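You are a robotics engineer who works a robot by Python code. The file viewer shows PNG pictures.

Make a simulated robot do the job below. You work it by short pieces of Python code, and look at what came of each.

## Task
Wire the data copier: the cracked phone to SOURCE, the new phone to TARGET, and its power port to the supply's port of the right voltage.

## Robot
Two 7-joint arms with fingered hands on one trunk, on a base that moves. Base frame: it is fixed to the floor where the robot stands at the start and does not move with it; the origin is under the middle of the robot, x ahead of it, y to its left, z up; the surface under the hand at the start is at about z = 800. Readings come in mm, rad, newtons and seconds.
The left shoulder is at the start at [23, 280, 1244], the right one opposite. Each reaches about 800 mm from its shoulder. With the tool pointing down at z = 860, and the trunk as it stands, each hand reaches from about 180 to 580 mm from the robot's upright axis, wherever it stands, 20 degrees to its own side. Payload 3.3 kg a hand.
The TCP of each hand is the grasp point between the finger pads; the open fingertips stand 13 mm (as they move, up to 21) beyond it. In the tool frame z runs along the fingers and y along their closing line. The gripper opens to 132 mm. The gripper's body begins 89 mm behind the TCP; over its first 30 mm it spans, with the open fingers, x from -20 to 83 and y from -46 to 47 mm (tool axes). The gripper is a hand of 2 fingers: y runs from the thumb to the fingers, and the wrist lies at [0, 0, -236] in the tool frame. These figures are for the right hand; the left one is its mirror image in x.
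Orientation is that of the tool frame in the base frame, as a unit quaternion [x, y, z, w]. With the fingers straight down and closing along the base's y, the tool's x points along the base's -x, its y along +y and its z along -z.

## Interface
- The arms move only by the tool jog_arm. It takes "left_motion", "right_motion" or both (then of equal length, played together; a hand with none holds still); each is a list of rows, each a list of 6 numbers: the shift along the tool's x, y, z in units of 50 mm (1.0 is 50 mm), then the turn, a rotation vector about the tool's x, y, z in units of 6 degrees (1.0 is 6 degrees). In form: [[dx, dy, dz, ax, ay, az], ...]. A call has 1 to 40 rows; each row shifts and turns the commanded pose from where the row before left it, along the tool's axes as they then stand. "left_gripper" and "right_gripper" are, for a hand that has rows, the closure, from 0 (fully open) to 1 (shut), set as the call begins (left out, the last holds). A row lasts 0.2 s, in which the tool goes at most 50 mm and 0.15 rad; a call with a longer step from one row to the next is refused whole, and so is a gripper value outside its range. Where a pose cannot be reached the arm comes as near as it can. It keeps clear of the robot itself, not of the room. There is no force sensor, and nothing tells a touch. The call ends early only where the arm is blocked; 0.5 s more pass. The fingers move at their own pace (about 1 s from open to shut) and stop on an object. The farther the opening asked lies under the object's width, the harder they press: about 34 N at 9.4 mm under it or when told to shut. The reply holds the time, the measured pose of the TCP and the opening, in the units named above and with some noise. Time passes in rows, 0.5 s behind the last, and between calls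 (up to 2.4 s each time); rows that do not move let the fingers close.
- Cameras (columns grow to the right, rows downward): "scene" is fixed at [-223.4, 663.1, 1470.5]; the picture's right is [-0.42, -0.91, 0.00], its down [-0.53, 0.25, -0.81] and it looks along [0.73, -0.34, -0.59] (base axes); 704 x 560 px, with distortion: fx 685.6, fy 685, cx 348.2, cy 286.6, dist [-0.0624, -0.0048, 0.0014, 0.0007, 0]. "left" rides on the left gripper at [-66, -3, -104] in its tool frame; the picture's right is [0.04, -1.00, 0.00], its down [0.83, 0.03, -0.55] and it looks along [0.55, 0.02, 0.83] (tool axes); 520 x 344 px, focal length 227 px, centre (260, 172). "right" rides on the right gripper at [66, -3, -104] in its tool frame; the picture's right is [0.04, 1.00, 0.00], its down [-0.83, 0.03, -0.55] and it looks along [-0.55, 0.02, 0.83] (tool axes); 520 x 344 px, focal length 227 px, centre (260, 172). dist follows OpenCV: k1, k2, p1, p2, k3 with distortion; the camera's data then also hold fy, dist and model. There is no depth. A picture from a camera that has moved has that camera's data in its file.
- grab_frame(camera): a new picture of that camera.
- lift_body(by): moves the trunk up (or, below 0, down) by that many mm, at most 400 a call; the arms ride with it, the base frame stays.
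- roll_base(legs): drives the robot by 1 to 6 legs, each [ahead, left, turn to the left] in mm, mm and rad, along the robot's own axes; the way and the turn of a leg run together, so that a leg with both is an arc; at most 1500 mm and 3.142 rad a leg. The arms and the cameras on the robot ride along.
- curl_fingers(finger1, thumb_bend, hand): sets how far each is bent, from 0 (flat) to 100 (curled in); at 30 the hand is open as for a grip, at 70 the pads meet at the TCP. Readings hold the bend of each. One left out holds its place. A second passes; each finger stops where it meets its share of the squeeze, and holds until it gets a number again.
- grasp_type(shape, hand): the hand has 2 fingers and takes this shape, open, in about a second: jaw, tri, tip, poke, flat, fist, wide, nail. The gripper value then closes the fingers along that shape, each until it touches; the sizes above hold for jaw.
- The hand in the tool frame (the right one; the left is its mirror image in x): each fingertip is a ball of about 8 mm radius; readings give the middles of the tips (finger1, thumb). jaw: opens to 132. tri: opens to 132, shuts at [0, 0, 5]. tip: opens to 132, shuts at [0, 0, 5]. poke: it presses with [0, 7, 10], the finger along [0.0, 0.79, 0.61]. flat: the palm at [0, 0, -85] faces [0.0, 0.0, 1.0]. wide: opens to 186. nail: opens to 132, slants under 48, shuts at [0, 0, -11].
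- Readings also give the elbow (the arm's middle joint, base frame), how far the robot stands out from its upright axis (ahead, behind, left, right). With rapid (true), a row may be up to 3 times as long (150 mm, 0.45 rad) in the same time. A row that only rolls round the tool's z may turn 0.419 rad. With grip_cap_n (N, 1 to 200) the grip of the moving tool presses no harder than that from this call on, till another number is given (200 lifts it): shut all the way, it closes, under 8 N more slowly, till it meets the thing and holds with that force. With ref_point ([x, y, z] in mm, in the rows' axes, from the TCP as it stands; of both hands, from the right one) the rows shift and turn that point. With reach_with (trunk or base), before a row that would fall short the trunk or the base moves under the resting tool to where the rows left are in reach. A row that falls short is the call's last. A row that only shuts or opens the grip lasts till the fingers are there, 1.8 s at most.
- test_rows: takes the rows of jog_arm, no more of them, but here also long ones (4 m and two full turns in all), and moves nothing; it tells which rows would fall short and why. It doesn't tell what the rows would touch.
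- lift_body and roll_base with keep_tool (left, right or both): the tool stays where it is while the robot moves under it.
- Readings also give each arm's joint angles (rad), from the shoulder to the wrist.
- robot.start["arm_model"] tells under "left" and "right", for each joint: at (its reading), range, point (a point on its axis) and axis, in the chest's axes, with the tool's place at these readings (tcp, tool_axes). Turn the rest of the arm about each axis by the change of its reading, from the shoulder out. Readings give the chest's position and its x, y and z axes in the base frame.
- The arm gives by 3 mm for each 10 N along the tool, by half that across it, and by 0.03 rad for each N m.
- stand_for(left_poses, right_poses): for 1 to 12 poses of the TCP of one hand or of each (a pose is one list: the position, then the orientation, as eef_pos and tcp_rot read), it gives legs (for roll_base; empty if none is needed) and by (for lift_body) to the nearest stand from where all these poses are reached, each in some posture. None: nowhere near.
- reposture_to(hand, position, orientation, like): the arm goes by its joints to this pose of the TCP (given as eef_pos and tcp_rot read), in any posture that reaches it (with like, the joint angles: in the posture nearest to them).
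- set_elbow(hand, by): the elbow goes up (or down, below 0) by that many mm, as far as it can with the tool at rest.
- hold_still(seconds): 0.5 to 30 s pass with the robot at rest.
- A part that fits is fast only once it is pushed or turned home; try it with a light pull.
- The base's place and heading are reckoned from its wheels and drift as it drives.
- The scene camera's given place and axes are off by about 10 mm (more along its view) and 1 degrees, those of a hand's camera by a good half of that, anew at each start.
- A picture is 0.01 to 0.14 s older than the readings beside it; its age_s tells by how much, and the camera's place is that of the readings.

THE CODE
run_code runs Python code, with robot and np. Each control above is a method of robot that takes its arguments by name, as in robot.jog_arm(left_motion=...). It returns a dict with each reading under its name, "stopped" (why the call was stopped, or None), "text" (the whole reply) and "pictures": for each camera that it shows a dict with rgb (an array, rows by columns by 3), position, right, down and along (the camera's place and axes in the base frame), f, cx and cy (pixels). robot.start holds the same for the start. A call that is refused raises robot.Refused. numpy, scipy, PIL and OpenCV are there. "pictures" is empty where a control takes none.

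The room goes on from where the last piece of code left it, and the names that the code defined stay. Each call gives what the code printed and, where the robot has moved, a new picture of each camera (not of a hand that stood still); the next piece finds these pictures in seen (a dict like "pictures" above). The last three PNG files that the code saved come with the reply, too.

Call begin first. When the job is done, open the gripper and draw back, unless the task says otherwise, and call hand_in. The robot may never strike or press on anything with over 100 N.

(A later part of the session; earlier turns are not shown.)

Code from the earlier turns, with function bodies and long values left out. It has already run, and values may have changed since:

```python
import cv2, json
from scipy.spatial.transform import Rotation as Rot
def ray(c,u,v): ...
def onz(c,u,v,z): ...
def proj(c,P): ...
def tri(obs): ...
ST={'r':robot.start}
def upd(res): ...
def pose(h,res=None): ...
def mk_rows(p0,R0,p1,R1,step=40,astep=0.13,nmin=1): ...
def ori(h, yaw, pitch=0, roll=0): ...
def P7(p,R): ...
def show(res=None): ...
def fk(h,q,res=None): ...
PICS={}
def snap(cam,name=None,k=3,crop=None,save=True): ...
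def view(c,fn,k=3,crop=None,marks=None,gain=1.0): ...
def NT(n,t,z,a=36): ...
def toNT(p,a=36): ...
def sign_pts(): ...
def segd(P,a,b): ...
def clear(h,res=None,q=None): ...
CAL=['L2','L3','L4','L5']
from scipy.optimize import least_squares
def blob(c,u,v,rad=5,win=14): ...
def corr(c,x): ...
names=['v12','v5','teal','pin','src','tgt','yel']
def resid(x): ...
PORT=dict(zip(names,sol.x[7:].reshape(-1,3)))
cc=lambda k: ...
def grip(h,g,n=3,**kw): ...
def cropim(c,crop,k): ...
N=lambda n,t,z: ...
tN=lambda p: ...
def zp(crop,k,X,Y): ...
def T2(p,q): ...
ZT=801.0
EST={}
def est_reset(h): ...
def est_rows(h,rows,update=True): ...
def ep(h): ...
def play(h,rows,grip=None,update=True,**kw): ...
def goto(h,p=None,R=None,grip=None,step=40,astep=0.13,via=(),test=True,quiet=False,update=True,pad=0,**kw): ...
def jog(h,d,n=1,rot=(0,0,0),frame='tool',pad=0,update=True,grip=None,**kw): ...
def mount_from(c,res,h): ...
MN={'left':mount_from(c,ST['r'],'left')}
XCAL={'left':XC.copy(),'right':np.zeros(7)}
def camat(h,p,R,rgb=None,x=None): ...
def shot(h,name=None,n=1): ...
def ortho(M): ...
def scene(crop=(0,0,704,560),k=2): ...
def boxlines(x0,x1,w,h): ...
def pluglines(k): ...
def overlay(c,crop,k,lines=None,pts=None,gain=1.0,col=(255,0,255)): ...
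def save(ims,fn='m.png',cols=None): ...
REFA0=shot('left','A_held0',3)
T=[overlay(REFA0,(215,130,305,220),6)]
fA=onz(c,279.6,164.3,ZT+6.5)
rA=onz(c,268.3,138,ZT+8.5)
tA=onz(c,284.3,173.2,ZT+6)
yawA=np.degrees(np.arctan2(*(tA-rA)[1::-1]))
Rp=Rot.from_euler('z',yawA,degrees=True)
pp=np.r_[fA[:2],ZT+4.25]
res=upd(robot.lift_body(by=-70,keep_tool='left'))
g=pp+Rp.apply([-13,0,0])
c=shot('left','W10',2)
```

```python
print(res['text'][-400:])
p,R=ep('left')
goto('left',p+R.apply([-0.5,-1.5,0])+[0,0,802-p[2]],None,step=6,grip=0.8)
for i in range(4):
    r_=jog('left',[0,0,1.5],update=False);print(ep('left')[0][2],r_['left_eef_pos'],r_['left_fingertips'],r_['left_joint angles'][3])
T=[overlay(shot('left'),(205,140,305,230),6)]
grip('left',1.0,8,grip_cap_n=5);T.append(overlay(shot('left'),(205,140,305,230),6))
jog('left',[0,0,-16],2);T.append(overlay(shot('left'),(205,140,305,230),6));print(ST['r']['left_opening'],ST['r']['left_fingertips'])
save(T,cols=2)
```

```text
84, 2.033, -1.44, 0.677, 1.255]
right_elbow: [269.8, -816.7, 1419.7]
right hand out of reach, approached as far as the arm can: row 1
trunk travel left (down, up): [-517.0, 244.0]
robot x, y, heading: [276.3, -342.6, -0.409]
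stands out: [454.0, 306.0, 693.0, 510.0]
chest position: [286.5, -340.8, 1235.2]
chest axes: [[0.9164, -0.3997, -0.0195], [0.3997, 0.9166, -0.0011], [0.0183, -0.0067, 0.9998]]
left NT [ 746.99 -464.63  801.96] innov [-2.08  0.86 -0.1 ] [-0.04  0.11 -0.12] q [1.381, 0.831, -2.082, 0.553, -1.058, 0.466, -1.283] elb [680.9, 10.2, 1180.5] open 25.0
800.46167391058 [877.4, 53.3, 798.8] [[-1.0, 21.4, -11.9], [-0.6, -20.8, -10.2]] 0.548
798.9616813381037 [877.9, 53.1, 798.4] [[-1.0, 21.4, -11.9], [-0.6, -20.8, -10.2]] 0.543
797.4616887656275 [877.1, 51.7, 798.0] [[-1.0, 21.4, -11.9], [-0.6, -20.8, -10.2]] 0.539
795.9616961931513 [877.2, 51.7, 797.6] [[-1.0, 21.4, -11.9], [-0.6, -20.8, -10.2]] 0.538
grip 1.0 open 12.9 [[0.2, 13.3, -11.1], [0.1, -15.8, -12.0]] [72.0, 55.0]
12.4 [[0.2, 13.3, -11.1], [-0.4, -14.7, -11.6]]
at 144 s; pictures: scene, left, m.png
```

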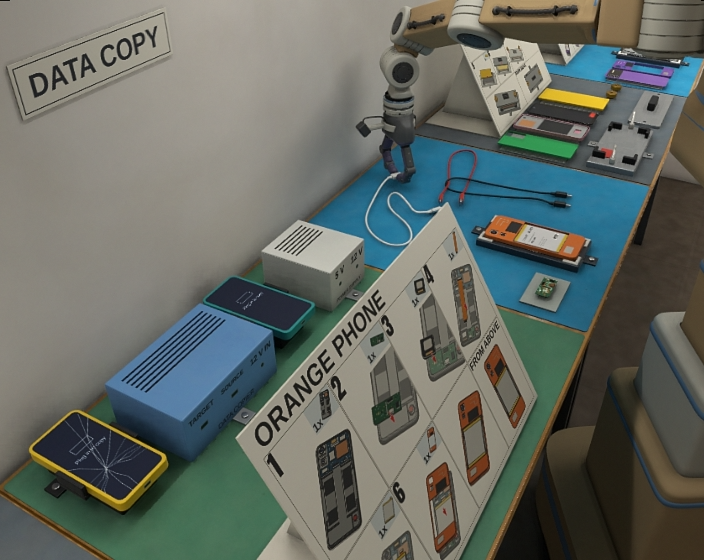

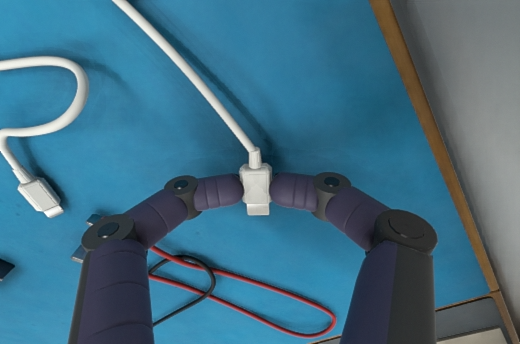

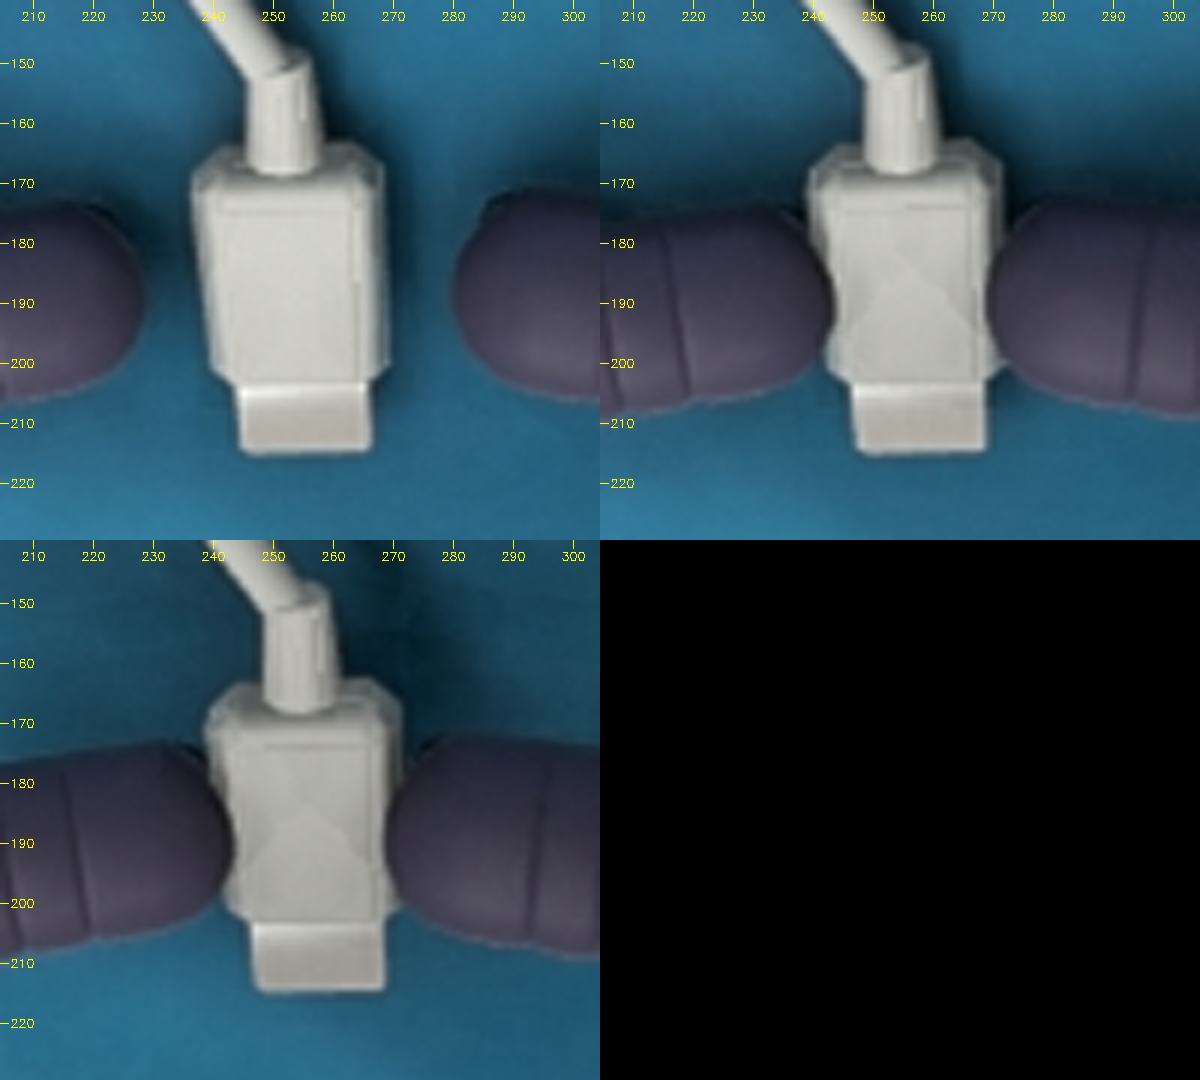

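```python
jog('left',[0,0,14],3,update=False)
T=[]
for cap in [12,25]:
    grip('left',1.0,5,grip_cap_n=cap);T.append(overlay(shot('left'),(205,140,305,230),5))
jog('left',[0,0,-12],3);T.append(overlay(shot('left'),(205,140,305,230),5));print(ST['r']['left_opening'],ST['r']['left_fingertips'])
upd(robot.hold_still(seconds=8));T.append(overlay(shot('left'),(205,140,305,230),5));print(ST['r']['left_opening'],ST['r']['left_fingertips'])
save(T,cols=2)
```

```text
grip 1.0 open 10.9 [[0.2, 13.3, -11.1], [0.3, -13.6, -11.5]] [72.0, 56.0]
grip 1.0 open 9.4 [[0.2, 13.3, -11.1], [0.3, -13.6, -11.5]] [73.0, 57.0]
9.4 [[0.2, 13.3, -11.1], [0.3, -13.6, -11.5]]
9.4 [[0.2, 13.3, -11.1], [0.3, -13.6, -11.5]]
at 156 s; pictures: scene, left, m.png
```

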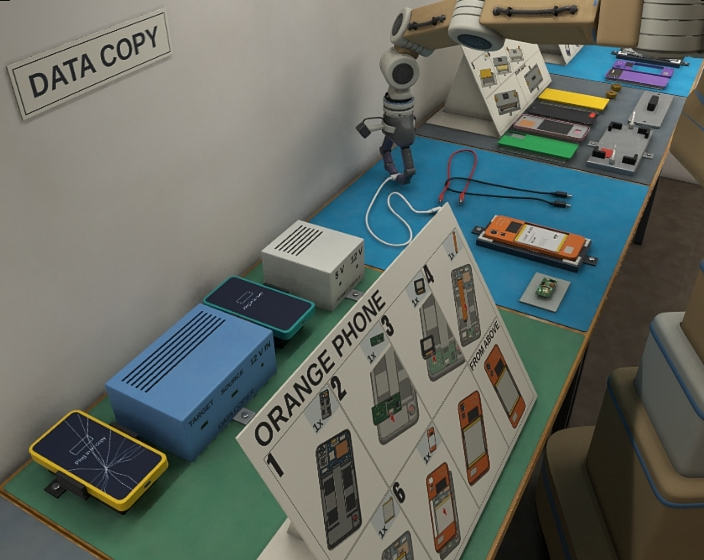

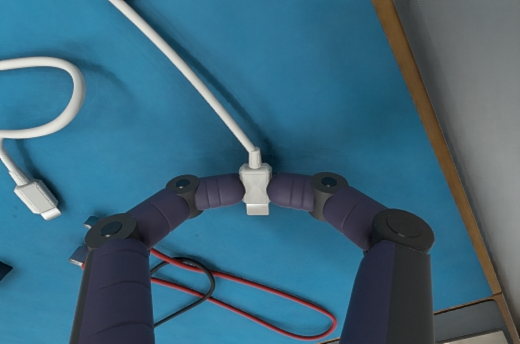

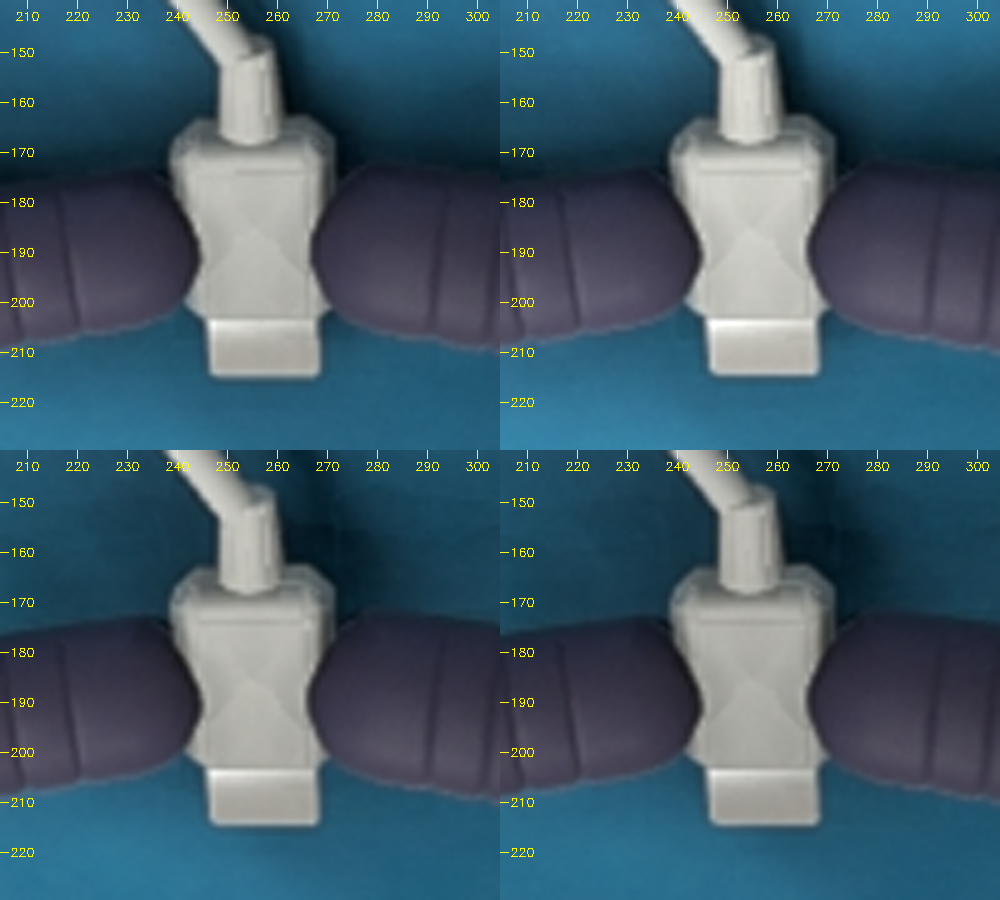

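```python
REFA=shot('left','A_held',3)
jog('left',[0,0,-20],2)
res=upd(robot.lift_body(by=70));est_reset('left');est_reset('right');print(tN(ep('left')[0]),res['chest position'])
goto('left',N(600,-300,900),ori('left',35.3),step=20,astep=0.1,via=[(N(700,-380,900),ori('left',-20))])
def clear_shift(h,d):
    res=dict(ST['r']);res['chest position']=np.array(res['chest position'])+d;return clear(h,res)
for t in [0,100,200,300,400,500]:print(t,clear_shift('left',N(0,t,0)),clear_shift('right',N(0,t,0)))
save([overlay(shot('left'),(205,140,305,230),5)])
```

```text
[ 745.44 -465.19  899.8 ] [285.2, -340.3, 1304.9]
left NT [ 600.63 -299.2   898.74] innov [ 0.06  1.13 -1.4 ] [-0.   -0.36  0.08] q [1.019, 1.73, -1.585, 1.913, -1.002, -0.105, 1.182] elb [511.4, 183.9, 1315.4] open 9.3
0 {'upper': 213, 'fore': 223, 'wrist': 279, 'hand': 270, 'cam': 277} {'upper': 833, 'fore': 981, 'wrist': 996, 'hand': 959, 'cam': 955}
100 {'upper': 178, 'fore': 179, 'wrist': 195, 'hand': 184, 'cam': 184} {'upper': 771, 'fore': 905, 'wrist': 920, 'hand': 876, 'cam': 876}
200 {'upper': 167, 'fore': 147, 'wrist': 129, 'hand': 115, 'cam': 102} {'upper': 717, 'fore': 834, 'wrist': 849, 'hand': 797, 'cam': 802}
300 {'upper': 167, 'fore': 136, 'wrist': 106, 'hand': 90, 'cam': 67} {'upper': 673, 'fore': 770, 'wrist': 781, 'hand': 723, 'cam': 734}
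400 {'upper': 167, 'fore': 137, 'wrist': 108, 'hand': 92, 'cam': 68} {'upper': 640, 'fore': 713, 'wrist': 718, 'hand': 655, 'cam': 674}
500 {'upper': 167, 'fore': 138, 'wrist': 109, 'hand': 93, 'cam': 70} {'upper': 620, 'fore': 665, 'wrist': 663, 'hand': 595, 'cam': 623}
at 164 s; pictures: scene, right, left, m.png
```

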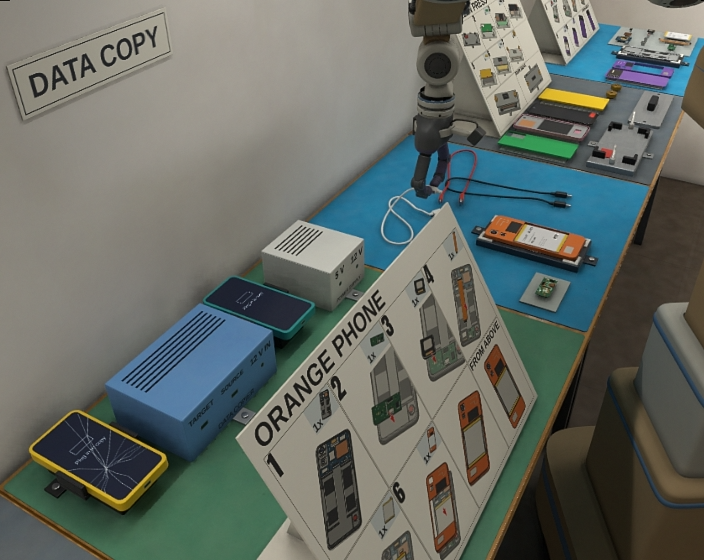

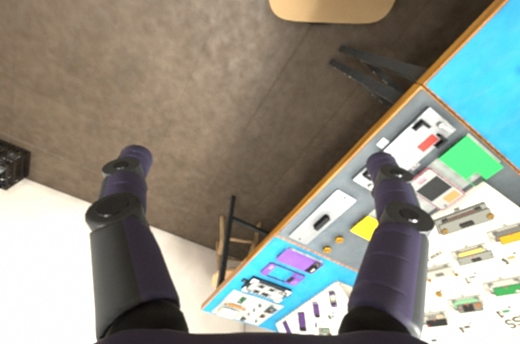

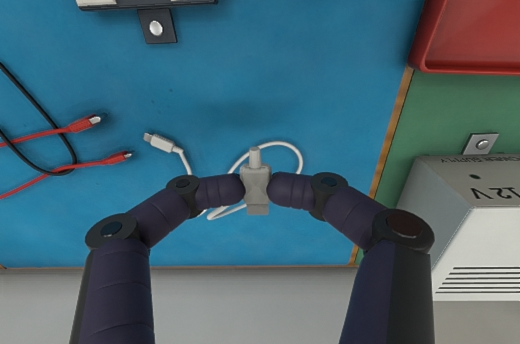

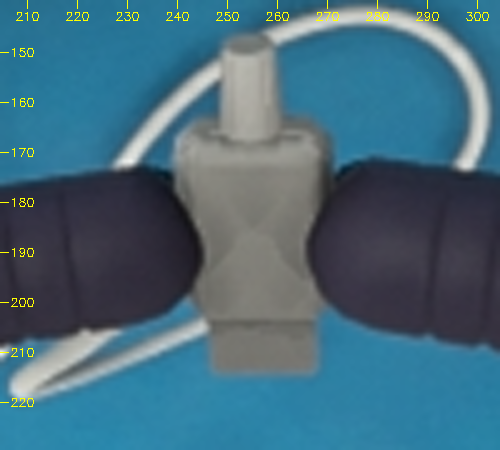

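```python
def drive(dn,dt,turn=0.0,**kw):
    x,y,th=ST['r']['robot x, y, heading'];d=N(dn,dt,0)
    leg=[float(d[0]*np.cos(th)+d[1]*np.sin(th)),float(-d[0]*np.sin(th)+d[1]*np.cos(th)),0.0]
    legs=([leg] if abs(dn)+abs(dt)>0 else [])+([[0,0,turn]] if turn else [])
    res=upd(robot.roll_base(legs=legs,**kw));est_reset('left');est_reset('right')
    x,y,th=res['robot x, y, heading'];print('base',tN([x,y,0])[:2],np.degrees(th),'left',tN(ep('left')[0]),clear('left'));return res
drive(0,220);T=[scene((100,100,520,460),1.8)]
drive(0,220);T.append(scene((100,100,520,460),1.8));save(T)
```

```text
base [  32.77 -216.06] -23.14749492328526 left [600.47 -75.34 897.8 ] {'upper': 168, 'fore': 143, 'wrist': 119, 'hand': 104, 'cam': 86}
base [34.9   7.76] -22.97560758474601 left [603.77 150.84 898.2 ] {'upper': 167, 'fore': 139, 'wrist': 111, 'hand': 95, 'cam': 71}
at 169 s; pictures: scene, right, left, m.png
```

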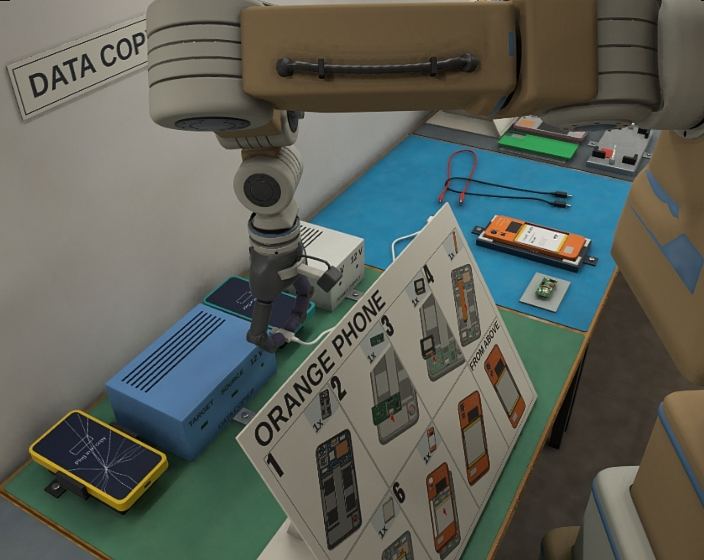

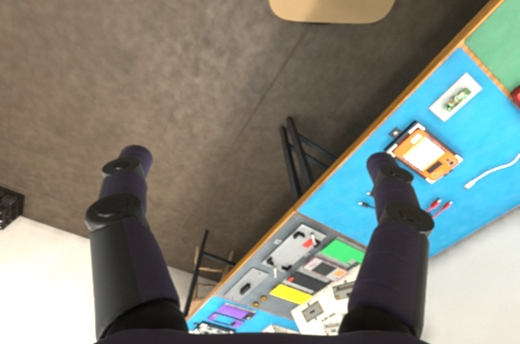

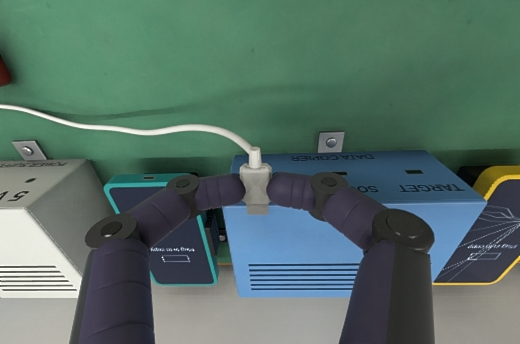

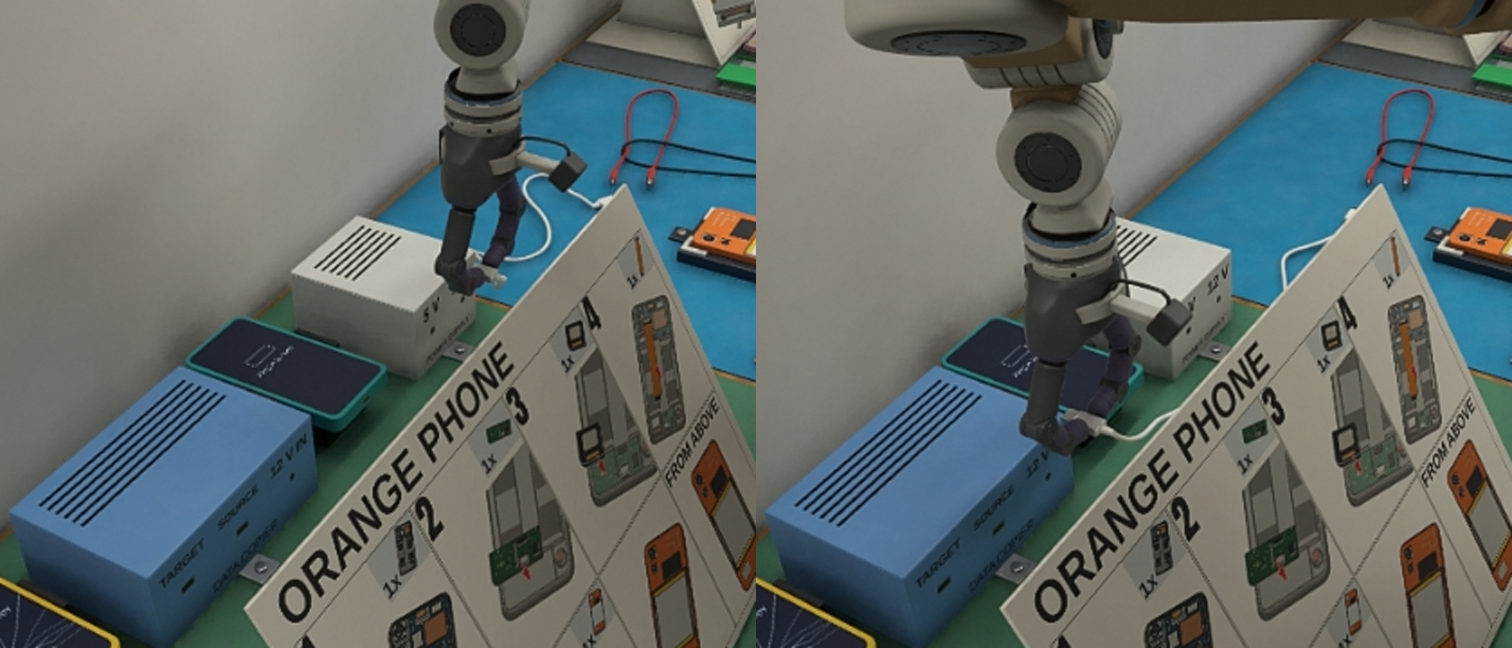

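```python
c=shot('left','S1',2)
print('pred',proj(c,[PORT['tgt'],PORT['teal'],PORT['v5']]))
obs={'tgt':blob(c,414,172,3)[:2],'teal':blob(c,150,177.3,1.5,6)[:2],'v5':blob(c,30,181,3)[:2]};print(obs)
def reloc(c,obs,dz=1.0):
    def f(x):
        Rz=Rot.from_euler('z',x[3],degrees=True);o=c['tp']
        return np.concatenate([proj(c,o+Rz.apply(PORT[k]-o)+x[:3])-uv for k,uv in obs.items()]+[[x[2]/dz*0.4,x[3]/1.0*0.4]])
    so=least_squares(f,np.zeros(4));x=so.x;print('shift NT',tN(x[:3]),'yaw',x[3],'res',so.fun)
    Rz=Rot.from_euler('z',x[3],degrees=True);o=c['tp']
    return {k:o+Rz.apply(v-o)+x[:3] for k,v in PORT.items()},35.3+x[3]
PN,YAW=reloc(c,obs)
def dirs(yaw): a=np.radians(yaw);return np.array([np.cos(a),np.sin(a),0]),np.array([-np.sin(a),np.cos(a),0])
n_,t_=dirs(YAW)
goto('left',PN['src']-n_*(23.5+25)+[0,0,-7.2],ori('left',YAW),step=15);print(clear('left'))
c=shot('left','S2',3);save([overlay(c,(130,130,400,300),5.5,pts=[PN['src'],PN['tgt'],PN['pin']])])
```

```text
pred [[399.3  175.34]
 [139.56 178.81]
 [ 20.52 180.17]]
{'tgt': (np.float64(413.5219953519257), np.float64(171.43384794156705)), 'teal': (np.float64(148.2900432900433), np.float64(177.40611471861473)), 'v5': (np.float64(30.16869918699187), np.float64(179.8998257839721))}
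shift NT [-3.22  9.08  0.92] yaw 0.6868407885284296 res [-0.32 -0.22  0.87  0.05 -0.54  0.12  0.37  0.27]
left NT [595.9  218.15 834.59] innov [ 1.8  -0.72  0.52] [-0.11 -0.04 -0.35] q [0.857, 1.721, -1.848, 1.765, -0.572, -0.065, 1.021] elb [250.3, 550.8, 1315.0] open 9.4
{'upper': 164, 'fore': 97, 'wrist': 92, 'hand': 89, 'cam': 99}
at 171 s; pictures: scene, left, m.png
```

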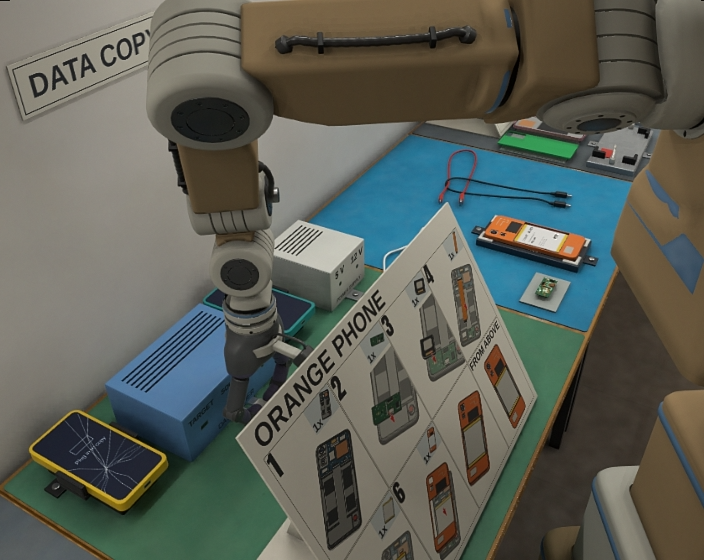

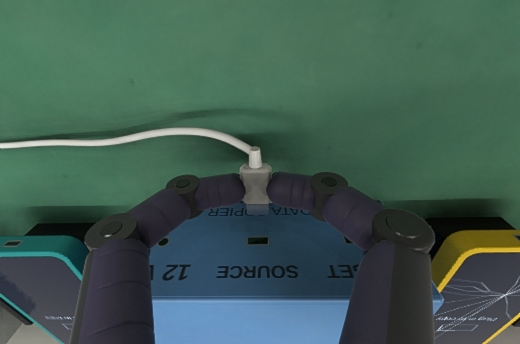

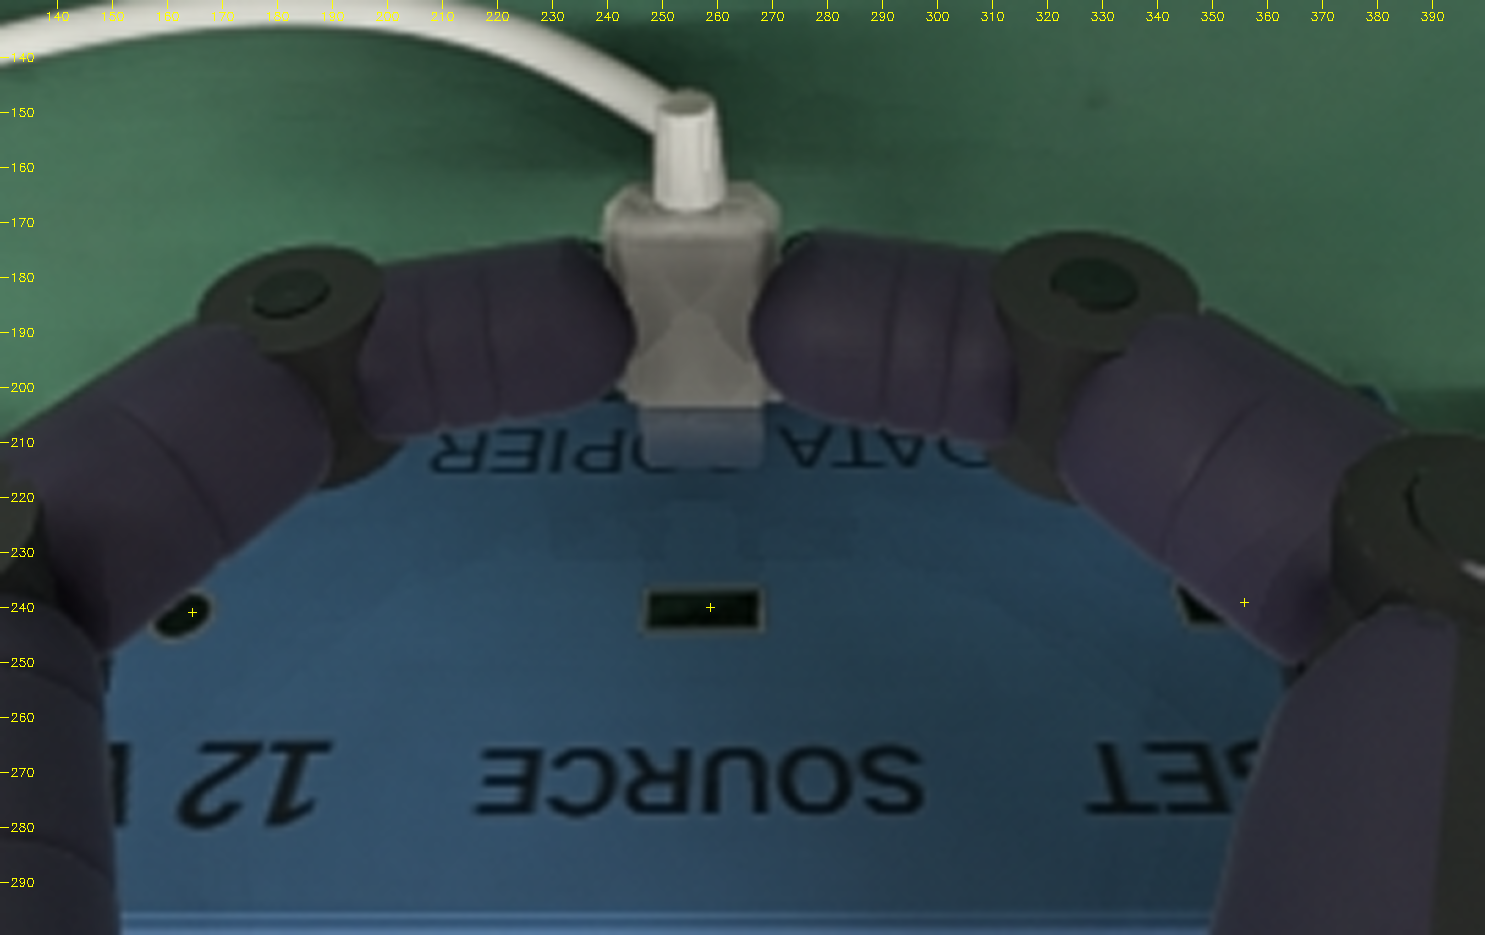

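```python
def portblob(c,P,rad=3,win=16):
    u,v=proj(c,P);return blob(c,u,v,rad,win)
def survey(P,offs,yaw,h='left',win=16):
    p0,R0=ep(h);n_,t_=dirs(yaw);O=[];ms=[]
    for dn,dt,dz in offs:
        goto(h,p0+dn*n_+dt*t_+[0,0,dz],R0,step=10,update=False,quiet=True,pad=1)
        c=shot(h,n=2);u,v,A=portblob(c,P,win=win);O.append((c,u,v,A));ms.append(np.r_[EST[h]['innov'],EST[h]['rinnov']])
    so=least_squares(lambda x:np.concatenate([proj(c,x)-[u,v] for c,u,v,A in O]),P,loss='soft_l1',f_scale=0.3)
    for o,e,of in zip(O,so.fun.reshape(-1,2),offs):print(of,np.array(o[1:]),e)
    print('port',tN(so.x),'was',tN(P),'mean innov',np.mean(ms,0))
    return so.x,O
Ps,O1=survey(PN['src'],[(0,0,0),(0,20,0),(0,0,0),(0,-20,0),(0,0,0),(0,0,20),(0,0,0),(0,0,-12),(-20,0,0),(0,0,0),(10,0,0),(0,0,0)],YAW)
```

```text
(0, 0, 0) [257.58 240.04 120.83] [-0.54  1.21]
(0, 20, 0) [225.54 240.84 119.  ] [0.95 0.87]
(0, 0, 0) [256.59 240.22 117.97] [0.45 1.03]
(0, -20, 0) [286.39 240.09 127.33] [1.47 0.7 ]
(0, 0, 0) [257.81 241.99 124.44] [-0.77 -0.73]
(0, 0, 20) [258.35 218.83  88.36] [-0.69  0.14]
(0, 0, 0) [256.67 241.5  119.44] [ 0.38 -0.25]
(0, 0, -12) [257.02 257.21 147.58] [-0.42 -0.01]
(-20, 0, 0) [258.12 260.34 118.11] [ 0.2  -0.07]
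(0, 0, 0) [257.24 242.57 121.31] [-0.19 -1.32]
(10, 0, 0) [257.02 231.49 121.69] [-0.69 -0.85]
(0, 0, 0) [256.28 241.38 119.56] [ 0.76 -0.13]
port [645.59 218.56 840.95] was [643.77 219.7  841.48] mean innov [-1.29  0.05  0.03 -0.   -0.1  -0.06]
at 181 s; pictures: scene
```

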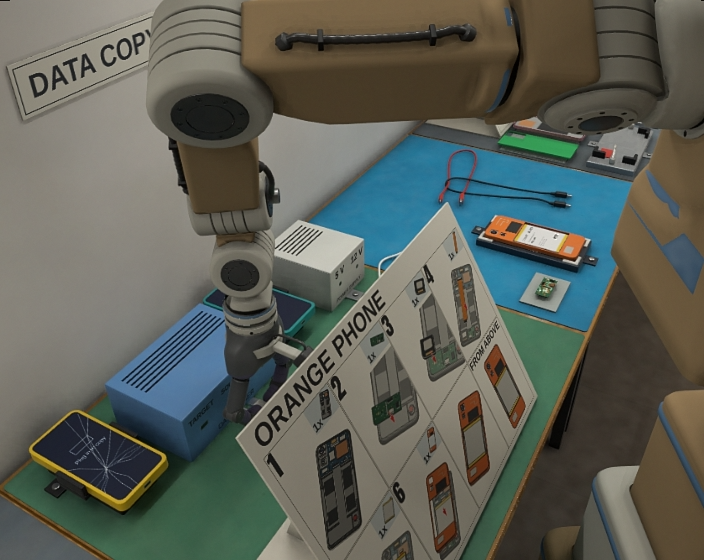

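```python
RD=Rot.from_euler('z',-35.3,degrees=True)   # base -> device frame (n,t,z), first stand
def toolpose_of(c,h='left'):
    M=ortho(np.stack([c['right'],c['down'],c['along']],1));t,Rc=MN[h];R=M*Rc.inv();return np.array(c['position'])-R.apply(t),R
VIEWS={}
for k in CAL:
    p,R=toolpose_of(PICS[k]);VIEWS[k]=dict(rgb=PICS[k]['rgb'],p=RD.apply(p),R=RD*R,ses=0)
PD={k:RD.apply(v) for k,v in PORT.items()}
R2=Rot.from_euler('z',-YAW,degrees=True)
for i,c in enumerate([PICS['S1'],PICS['S2']]+[o[0] for o in O1]):
    VIEWS['s%d'%i]=dict(rgb=c['rgb'],p=R2.apply(c['tp']-PN['src'])+PD['src'],R=R2*c['tR'],ses=1)
def vcam(v,x=None): return camat('left',v['p'],v['R'],v['rgb'],x)
def rect(c,P,e1,e2,a,b,res=0.25,gray=True):
    s1=np.arange(-int(a/res),int(a/res)+1)*res;s2=np.arange(-int(b/res),int(b/res)+1)*res
    G=P+s1[None,:,None]*e1+s2[:,None,None]*e2
    uv=proj(c,G.reshape(-1,3)).reshape(G.shape[0],G.shape[1],2).astype(np.float32)
    im=c['rgb'].astype(np.float32)
    if gray: im=im.mean(2)
    out=cv2.remap(im,uv[...,0],uv[...,1],cv2.INTER_CUBIC,borderMode=cv2.BORDER_CONSTANT)
    return out
EN,ET,EZ=np.eye(3)
T=[]
for k in ['L3','L4','L5','s1']:
    im=rect(vcam(VIEWS[k]),PD['src'],-ET,-EZ,100,42,0.25,False);im=(255*(im.clip(0,255)/255)**0.7).astype(np.uint8)
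    for x in range(-80,81,20):cv2.putText(im,str(-x),(400+x*4-8,12),0,0.4,(255,255,0),1);cv2.line(im,(400+x*4,14),(400+x*4,22),(255,255,0),1)
    for y in range(-30,31,10):cv2.putText(im,str(-y),(8,168+y*4+4),0,0.4,(255,255,0),1);cv2.line(im,(0,168+y*4),(6,168+y*4),(255,255,0),1)
    T.append(im)
save(T,cols=2)
T=[]
for k,pn in [('L5','yel'),('C0','yel'),('C6','teal'),('C5','teal')]:
    im=rect(vcam(VIEWS[k]),PD[pn]+[60,0,8],-ET,-EN,48,90,0.25,False).clip(0,255).astype(np.uint8)
    for x in range(-40,41,20):cv2.putText(im,str(-x),(192+x*4-8,12),0,0.4,(255,0,255),1);cv2.line(im,(192+x*4,14),(192+x*4,22),(255,0,255),1)
    for y in range(-80,81,20):cv2.putText(im,str(60-y),(8,360+y*4+4),0,0.4,(255,0,255),1);cv2.line(im,(0,360+y*4),(6,360+y*4),(255,0,255),1)
    T.append(im)
save(T,'m2.png')
```

```text
at 181 s; pictures: m.png, m2.png
```

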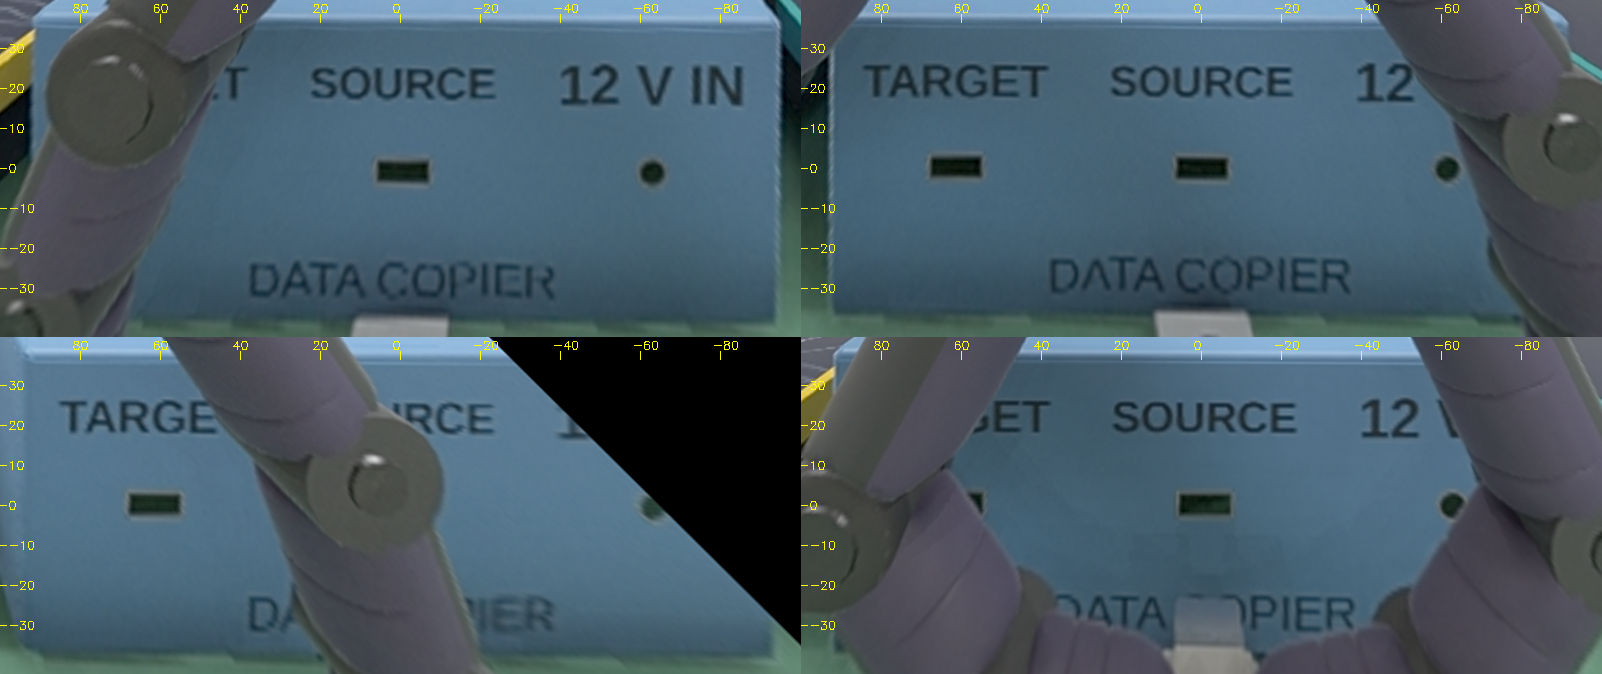

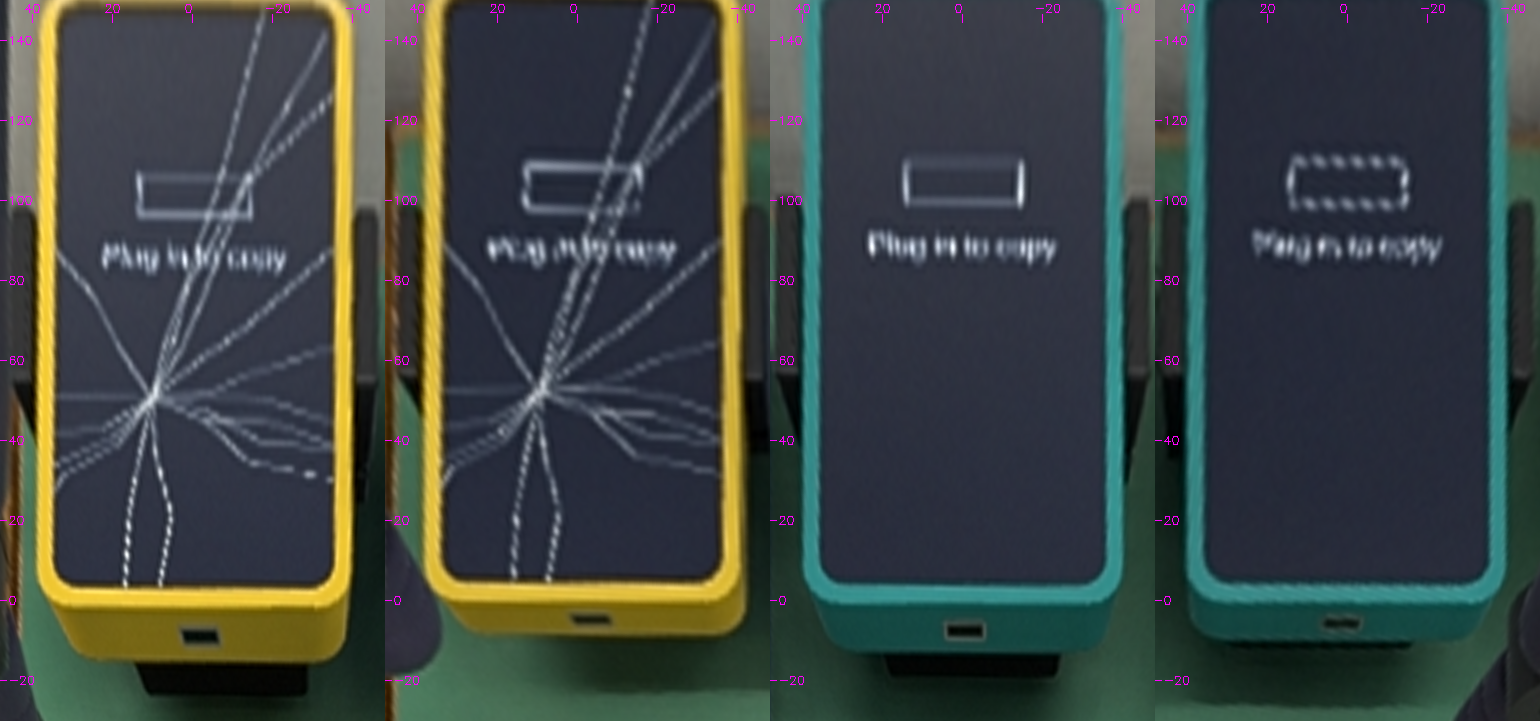

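```python
FE={}
def onplane(c,u,v,P,nrm):
    o,d=ray(c,u,v);return o+d*((P-o)@nrm)/(d@nrm)
def addfeat(name,ref,P,kind,a,b,grp,port=False):
    c=vcam(VIEWS[ref]);P=np.array(P,float)
    if port:
        u,v,A=blob(c,*proj(c,P),rad=2.0,win=port);P=onplane(c,u,v,P,EN)
    FE[name]=dict(ref=ref,uv=proj(c,P),P=P,kind=kind,a=a,b=b,grp=grp)
def basis(f): return (-ET,-EZ,EN) if f['kind']=='v' else (-ET,-EN,EZ)
def mktemplates():
    for f in FE.values():
        c=vcam(VIEWS[f['ref']]);e1,e2,nr=basis(f);P=onplane(c,*f['uv'],f['P'],nr)
        f['T']=rect(c,P,e1,e2,f['a'],f['b'])
def match(c,f,srch=3.0,thr=0.86):
    e1,e2,nr=basis(f);uv=proj(c,[f['P']+s1*f['a']*e1+s2*f['b']*e2 for s1 in(-1,1) for s2 in(-1,1)])
    if (uv<1).any() or (uv[:,0]>518).any() or (uv[:,1]>342).any() or (f['P']-c['position'])@c['along']<30:return None
    I=rect(c,f['P'],e1,e2,f['a']+srch,f['b']+srch);M=cv2.matchTemplate(I,f['T'],cv2.TM_CCOEFF_NORMED)
    j,i=np.unravel_index(M.argmax(),M.shape)
    if M[j,i]<thr or i in(0,M.shape[1]-1) or j in(0,M.shape[0]-1):return None
    yy,xx=np.mgrid[-1:2,-1:2];A=np.stack([xx*xx,yy*yy,xx*yy,xx,yy,np.ones_like(xx)],-1).reshape(9,6).astype(float)
    q=np.linalg.lstsq(A,M[j-1:j+2,i-1:i+2].ravel().astype(float),rcond=None)[0]
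    d=-np.linalg.solve([[2*q[0],q[2]],[q[2],2*q[1]]],q[3:5]).clip(-1,1)
    dx=(i+d[0]-(M.shape[1]-1)/2)*0.25;dy=(j+d[1]-(M.shape[0]-1)/2)*0.25
    return proj(c,f['P']+dx*e1+dy*e2),float(M[j,i])
S=PD['src']
for nm,t,z,a,b in [('TA',77,22,8,6),('RG',62,22,8,6),('ET',46,22,8,6),('SO',15,22,8,6),('UR',0,22,8,6),('CE',-15,22,8,6),('DA',31,-27,8,5.5),('TA2',17,-27,7,5.5),('CO',-2,-27,8,5.5),('IER',-28,-27,9,5.5)]:
    addfeat(nm,'L4',S+[0,t,z],'v',a,b,'cop')
for nm,t,z,a,b in [('12',-47,21,8,7),('V',-64,21,6,7),('IN',-79,21,8,7)]:addfeat(nm,'L3',S+[0,t,z],'v',a,b,'cop')
addfeat('src','L4',S,'v',9,5.5,'cop',14);addfeat('tgt','L4',PD['tgt'],'v',9,5.5,'cop',14);addfeat('pin','L3',PD['pin'],'v',5.5,5.5,'cop',10)
addfeat('yel','L5',PD['yel'],'v',8,4,'yel',9);addfeat('teal','C6',PD['teal'],'v',8,4,'teal',8)
for pn,ref in [('yel','L5'),('teal','C6')]:
    for nm,n,t,a,b in [('cl',7,31,6,6),('cr',7,-32,6,6),('plug',87,15,10,8),('copy',87,-15,10,8)]:
        addfeat(pn+nm,ref,PD[pn]+[n,t,8],'h',a,b,pn+'top')
addfeat('crack','L5',PD['yel']+[51,10,8],'h',10,10,'yeltop')
addfeat('v12','C6',PD['v12'],'v',5.5,5.5,'sup',10);addfeat('v5','C5',PD['v5'],'v',5.5,5.5,'sup',10)
from scipy.sparse import lil_matrix
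for v in VIEWS.values(): v.setdefault('p0',v['p'].copy());v.setdefault('R0',v['R'])
def bundle(verbose=True):
    mktemplates();vk=list(VIEWS);fk_=list(FE);OB=[]
    for i,k in enumerate(vk):
        c=vcam(VIEWS[k])
        for j,fn in enumerate(fk_):
            m=match(c,FE[fn])
            if m:OB.append((i,j,m[0]))
    nv,nf=len(vk),len(fk_);ns=max(v['ses'] for v in VIEWS.values())+1
    byv=[[o for o in OB if o[0]==i] for i in range(nv)]
    grp={g:[j for j,fn in enumerate(fk_) if FE[fn]['grp']==g] for g in set(f['grp'] for f in FE.values())}
    P_0=np.array([FE[f]['P'] for f in fk_]);js=fk_.index('src');jt=fk_.index('tgt');jp=fk_.index('pin')
    def unpack(x): return x[:7],x[7:7+6*ns].reshape(ns,6),x[7+6*ns:7+6*ns+6*nv].reshape(nv,6),x[7+6*ns+6*nv:].reshape(nf,3)
    def vp(v,se,d):
        Rs=Rot.from_rotvec(se[3:]/57.3);return S+Rs.apply(v['p0']-S)+se[:3]+d[:3],Rot.from_rotvec(d[3:]/57.3)*Rs*v['R0']
    def fun(x):
        xc,se,dv,P=unpack(x);out=[]
        for i,k in enumerate(vk):
            if byv[i]:
                p,R=vp(VIEWS[k],se[VIEWS[k]['ses']],dv[i]);c=camat('left',p,R,x=xc*[1,1,1,1/57.3,1/57.3,1/57.3,.01])
                e=((np.atleast_2d(proj(c,P[[o[1] for o in byv[i]]]))-[o[2] for o in byv[i]])/0.15).ravel()
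                out.append(np.sign(e)*np.sqrt(2*4*(np.sqrt(1+e*e/4)-1)))
        out+=[(dv[:,:3]/0.7).ravel(),(dv[:,3:]/0.17).ravel(),xc[:3]/5,xc[3:6]/0.6,[xc[6]/0.5],(se[:,:3]/10).ravel(),(se[:,3:5]/0.4).ravel(),se[:,5]/2]
        out+=[(P[grp['cop'],0]-S[0])/0.03,(P[js]-S)/0.01,[(P[jt,2]-P[jp,2])/0.02],((P-P_0)/5).ravel()]
        for g in grp:
            if g.endswith('top'):out.append((P[grp[g],2]-P[grp[g],2].mean())/0.1)
        return np.concatenate(out)
    x0=np.r_[XCAL['left']*[1,1,1,57.3,57.3,57.3,100],np.zeros(6*ns+6*nv),P_0.ravel()]
    so=least_squares(fun,x0,method='lm',max_nfev=4000);xc,se,dv,P=unpack(so.x)
    XCAL['left']=xc*[1,1,1,1/57.3,1/57.3,1/57.3,.01]
    for i,k in enumerate(vk):VIEWS[k]['p'],VIEWS[k]['R']=vp(VIEWS[k],se[VIEWS[k]['ses']],dv[i])
    for j,fn in enumerate(fk_):FE[fn]['P']=P[j].copy()
    if verbose:
        cov=np.linalg.inv(so.jac.T@so.jac)
        print('obs',len(OB),'rms px',so.fun[:2*len(OB)].std()*0.15,'xc',xc,'sd',np.sqrt(np.diag(cov))[:7]);print('ses',se,'dv sd',dv.std(0))
        print({fn:sum(o[1]==j for o in OB) for j,fn in enumerate(fk_)})
        for fn in names:print(fn,FE[fn]['P']-S)
    mktemplates()
import time;t0=time.time();bundle(False);bundle();print(time.time()-t0)
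```

```text
obs 320 rms px 0.05828146006522632 xc [ 5.32 -3.84 -2.77 -0.14 -0.61 -0.69  0.44] sd [0.9  1.21 1.53 0.15 0.12 0.12 0.22]
ses [[-0.15 -0.8   0.56 -0.09 -0.12  0.13]
 [-0.49  0.02  0.33 -0.15 -0.19 -0.02]] dv sd [0.46 0.5  0.43 0.05 0.07 0.08]
{'TA': 7, 'RG': 8, 'ET': 17, 'SO': 20, 'UR': 19, 'CE': 19, 'DA': 4, 'TA2': 11, 'CO': 5, 'IER': 10, '12': 20, 'V': 8, 'IN': 7, 'src': 22, 'tgt': 10, 'pin': 13, 'yel': 9, 'teal': 8, 'yelcl': 5, 'yelcr': 19, 'yelplug': 12, 'yelcopy': 8, 'tealcl': 19, 'tealcr': 8, 'tealplug': 2, 'tealcopy': 13, 'crack': 9, 'v12': 3, 'v5': 5}
v12 [  -0.25 -326.9     0.24]
v5 [  -0.27 -272.65    0.18]
teal [  -0.07 -164.88    0.08]
pin [ -0.02 -61.95   0.01]
src [-0.  0.  0.]
tgt [-0.02 61.73  0.01]
yel [ -0.11 164.58   0.01]
20.74432635307312
at 181 s; pictures: none, as the robot has not moved
```

```python
S=FE['src']['P'].copy();PD={k:FE[k]['P'].copy() for k in names}
TD={}
v=VIEWS['s13'];c=O1[-1][0];TD['R']=v['R']*c['tR'].inv();TD['t']=v['p']-TD['R'].apply(c['tp'])
def dpose():
    p,R=ep('left');return TD['R'].apply(p)+TD['t'],TD['R']*R
def locate(n=2,srch=3.0,sp=2.0,sr=0.2,verbose=True,c0=None,excl=()):
    c0=c0 or shot('left',n=n);p0,R0=dpose();p,R=p0,R0
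    for it in range(2):
        c=camat('left',p,R,c0['rgb']);ob=[(k,match(c,f,srch if it==0 else 1.5)) for k,f in FE.items() if k not in excl];ob=[(k,m[0]) for k,m in ob if m]
        if len(ob)<2: print('few features',ob);c['tp'],c['tR']=p,R;return c
        P=np.array([FE[k]['P'] for k,_ in ob]);U=np.array([u for _,u in ob]);w=np.array([0.25 if FE[k]['kind']=='h' and not k.endswith(('cl','cr')) else 0.12 for k,_ in ob])[:,None]
        def fun(x):
            e=((proj(camat('left',p0+x[:3],Rot.from_rotvec(x[3:]/57.3)*R0),P)-U)/w).ravel()
            return np.r_[e,x[:3]/sp,x[3:]/sr]
        so=least_squares(fun,np.zeros(6),loss='soft_l1',f_scale=2);p,R=p0+so.x[:3],Rot.from_rotvec(so.x[3:]/57.3)*R0
    pe,Re=ep('left');TD['R']=R*Re.inv();TD['t']=p-TD['R'].apply(pe)
    c=camat('left',p,R,c0['rgb']);c['tp'],c['tR']=p,R;c['feats']=[k for k,_ in ob];c['dx']=so.x
    c['sd']=np.sqrt(np.diag(np.linalg.inv(so.jac.T@so.jac)))
    if verbose:print('loc',len(ob),'rms',round(float((so.fun[:-6].reshape(-1,2)*w).std()),2),'corr',so.x,'sd',c['sd'][:3])
    return c
c=locate(3);print(c['tp']-S,(c['tR']*ori('left',0).inv()).as_rotvec(degrees=True),c['feats'])
I3=Rot.identity()
def tcam(rgb): return camat('left',np.zeros(3),I3,rgb)
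print('cam in tool',tcam(None)['position'])
print('tips',proj(tcam(None),ST['r']['left_fingertips']))
def prof(rgb,rows=None,cols=None):
    g=rgb.astype(float).mean(2)
    return g[rows[0]:rows[1],cols[0]:cols[1]]
a=prof(REFA['rgb'],(206,212),(242,273)).mean(0);print(np.round(a))
a=prof(REFA['rgb'],(199,220),(251,264)).mean(1);print(np.round(a))
save([overlay(REFA,(225,140,290,225),11),overlay(c,(225,140,290,225),11,gain=1.5)])
im=rect(vcam(VIEWS['s7']),S,-ET,-EZ,9,5,0.25);im=rect(vcam(VIEWS['s9']),S,-ET,-EZ,9,5,0.25)
print(np.round(im[16:25].mean(0)));print(np.round(im[:,20:53].mean(1)))
```

```text
loc 13 rms 0.06 corr [ 0.01  0.02 -0.01 -0.   -0.01 -0.02] sd [0.05 0.04 0.06]
[-48.28  -0.41  -7.05] [-0.18 -0.23 -0.22] ['ET', 'SO', 'UR', 'CE', 'TA2', 'IER', '12', 'src', 'yelcr', 'yelplug', 'yelcopy', 'tealcl', 'tealcopy']
cam in tool [ -70.51   -8.51 -104.19]
tips [[224.96 186.48]
 [277.39 186.08]]
[ 88.  87.  84.  83. 124. 193. 185. 182. 182. 182. 182. 181. 180. 180. 178. 178. 178. 176. 176. 175. 174. 172. 171. 170. 172. 173. 132.  81.  76.  79.  79.]
[181. 181. 180. 179. 177. 224. 208. 194. 183. 178. 173. 171. 169. 168. 171. 174.  99.  86.  93.  93.  93.]
[58. 58. 58. 58. 58. 58. 61. 63. 61. 58. 48. 33. 19.  9.  8.  7.  8. 10. 11. 11. 10.  9.  9. 10. 12. 14. 15. 16. 17. 17. 17. 18. 18. 18. 18. 18. 17. 16. 14.
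 13. 11. 10.  8.  8.  8.  8.  9.  9.  9. 10.  9.  9.  9.  9.  9.  9.  8.  6.  5.  7. 10. 24. 42. 58. 67. 68. 68. 67. 66. 66. 67. 67. 67.]
[64. 63. 63. 63. 64. 70. 76. 72. 60. 45. 30. 21. 14. 11. 12. 13. 13. 13. 13. 13. 13. 13. 13. 12. 11.  9.  9. 10. 12. 22. 36. 50. 61. 64. 63. 63. 62. 61. 60.
 60. 60.]
at 181 s; pictures: m.png
```

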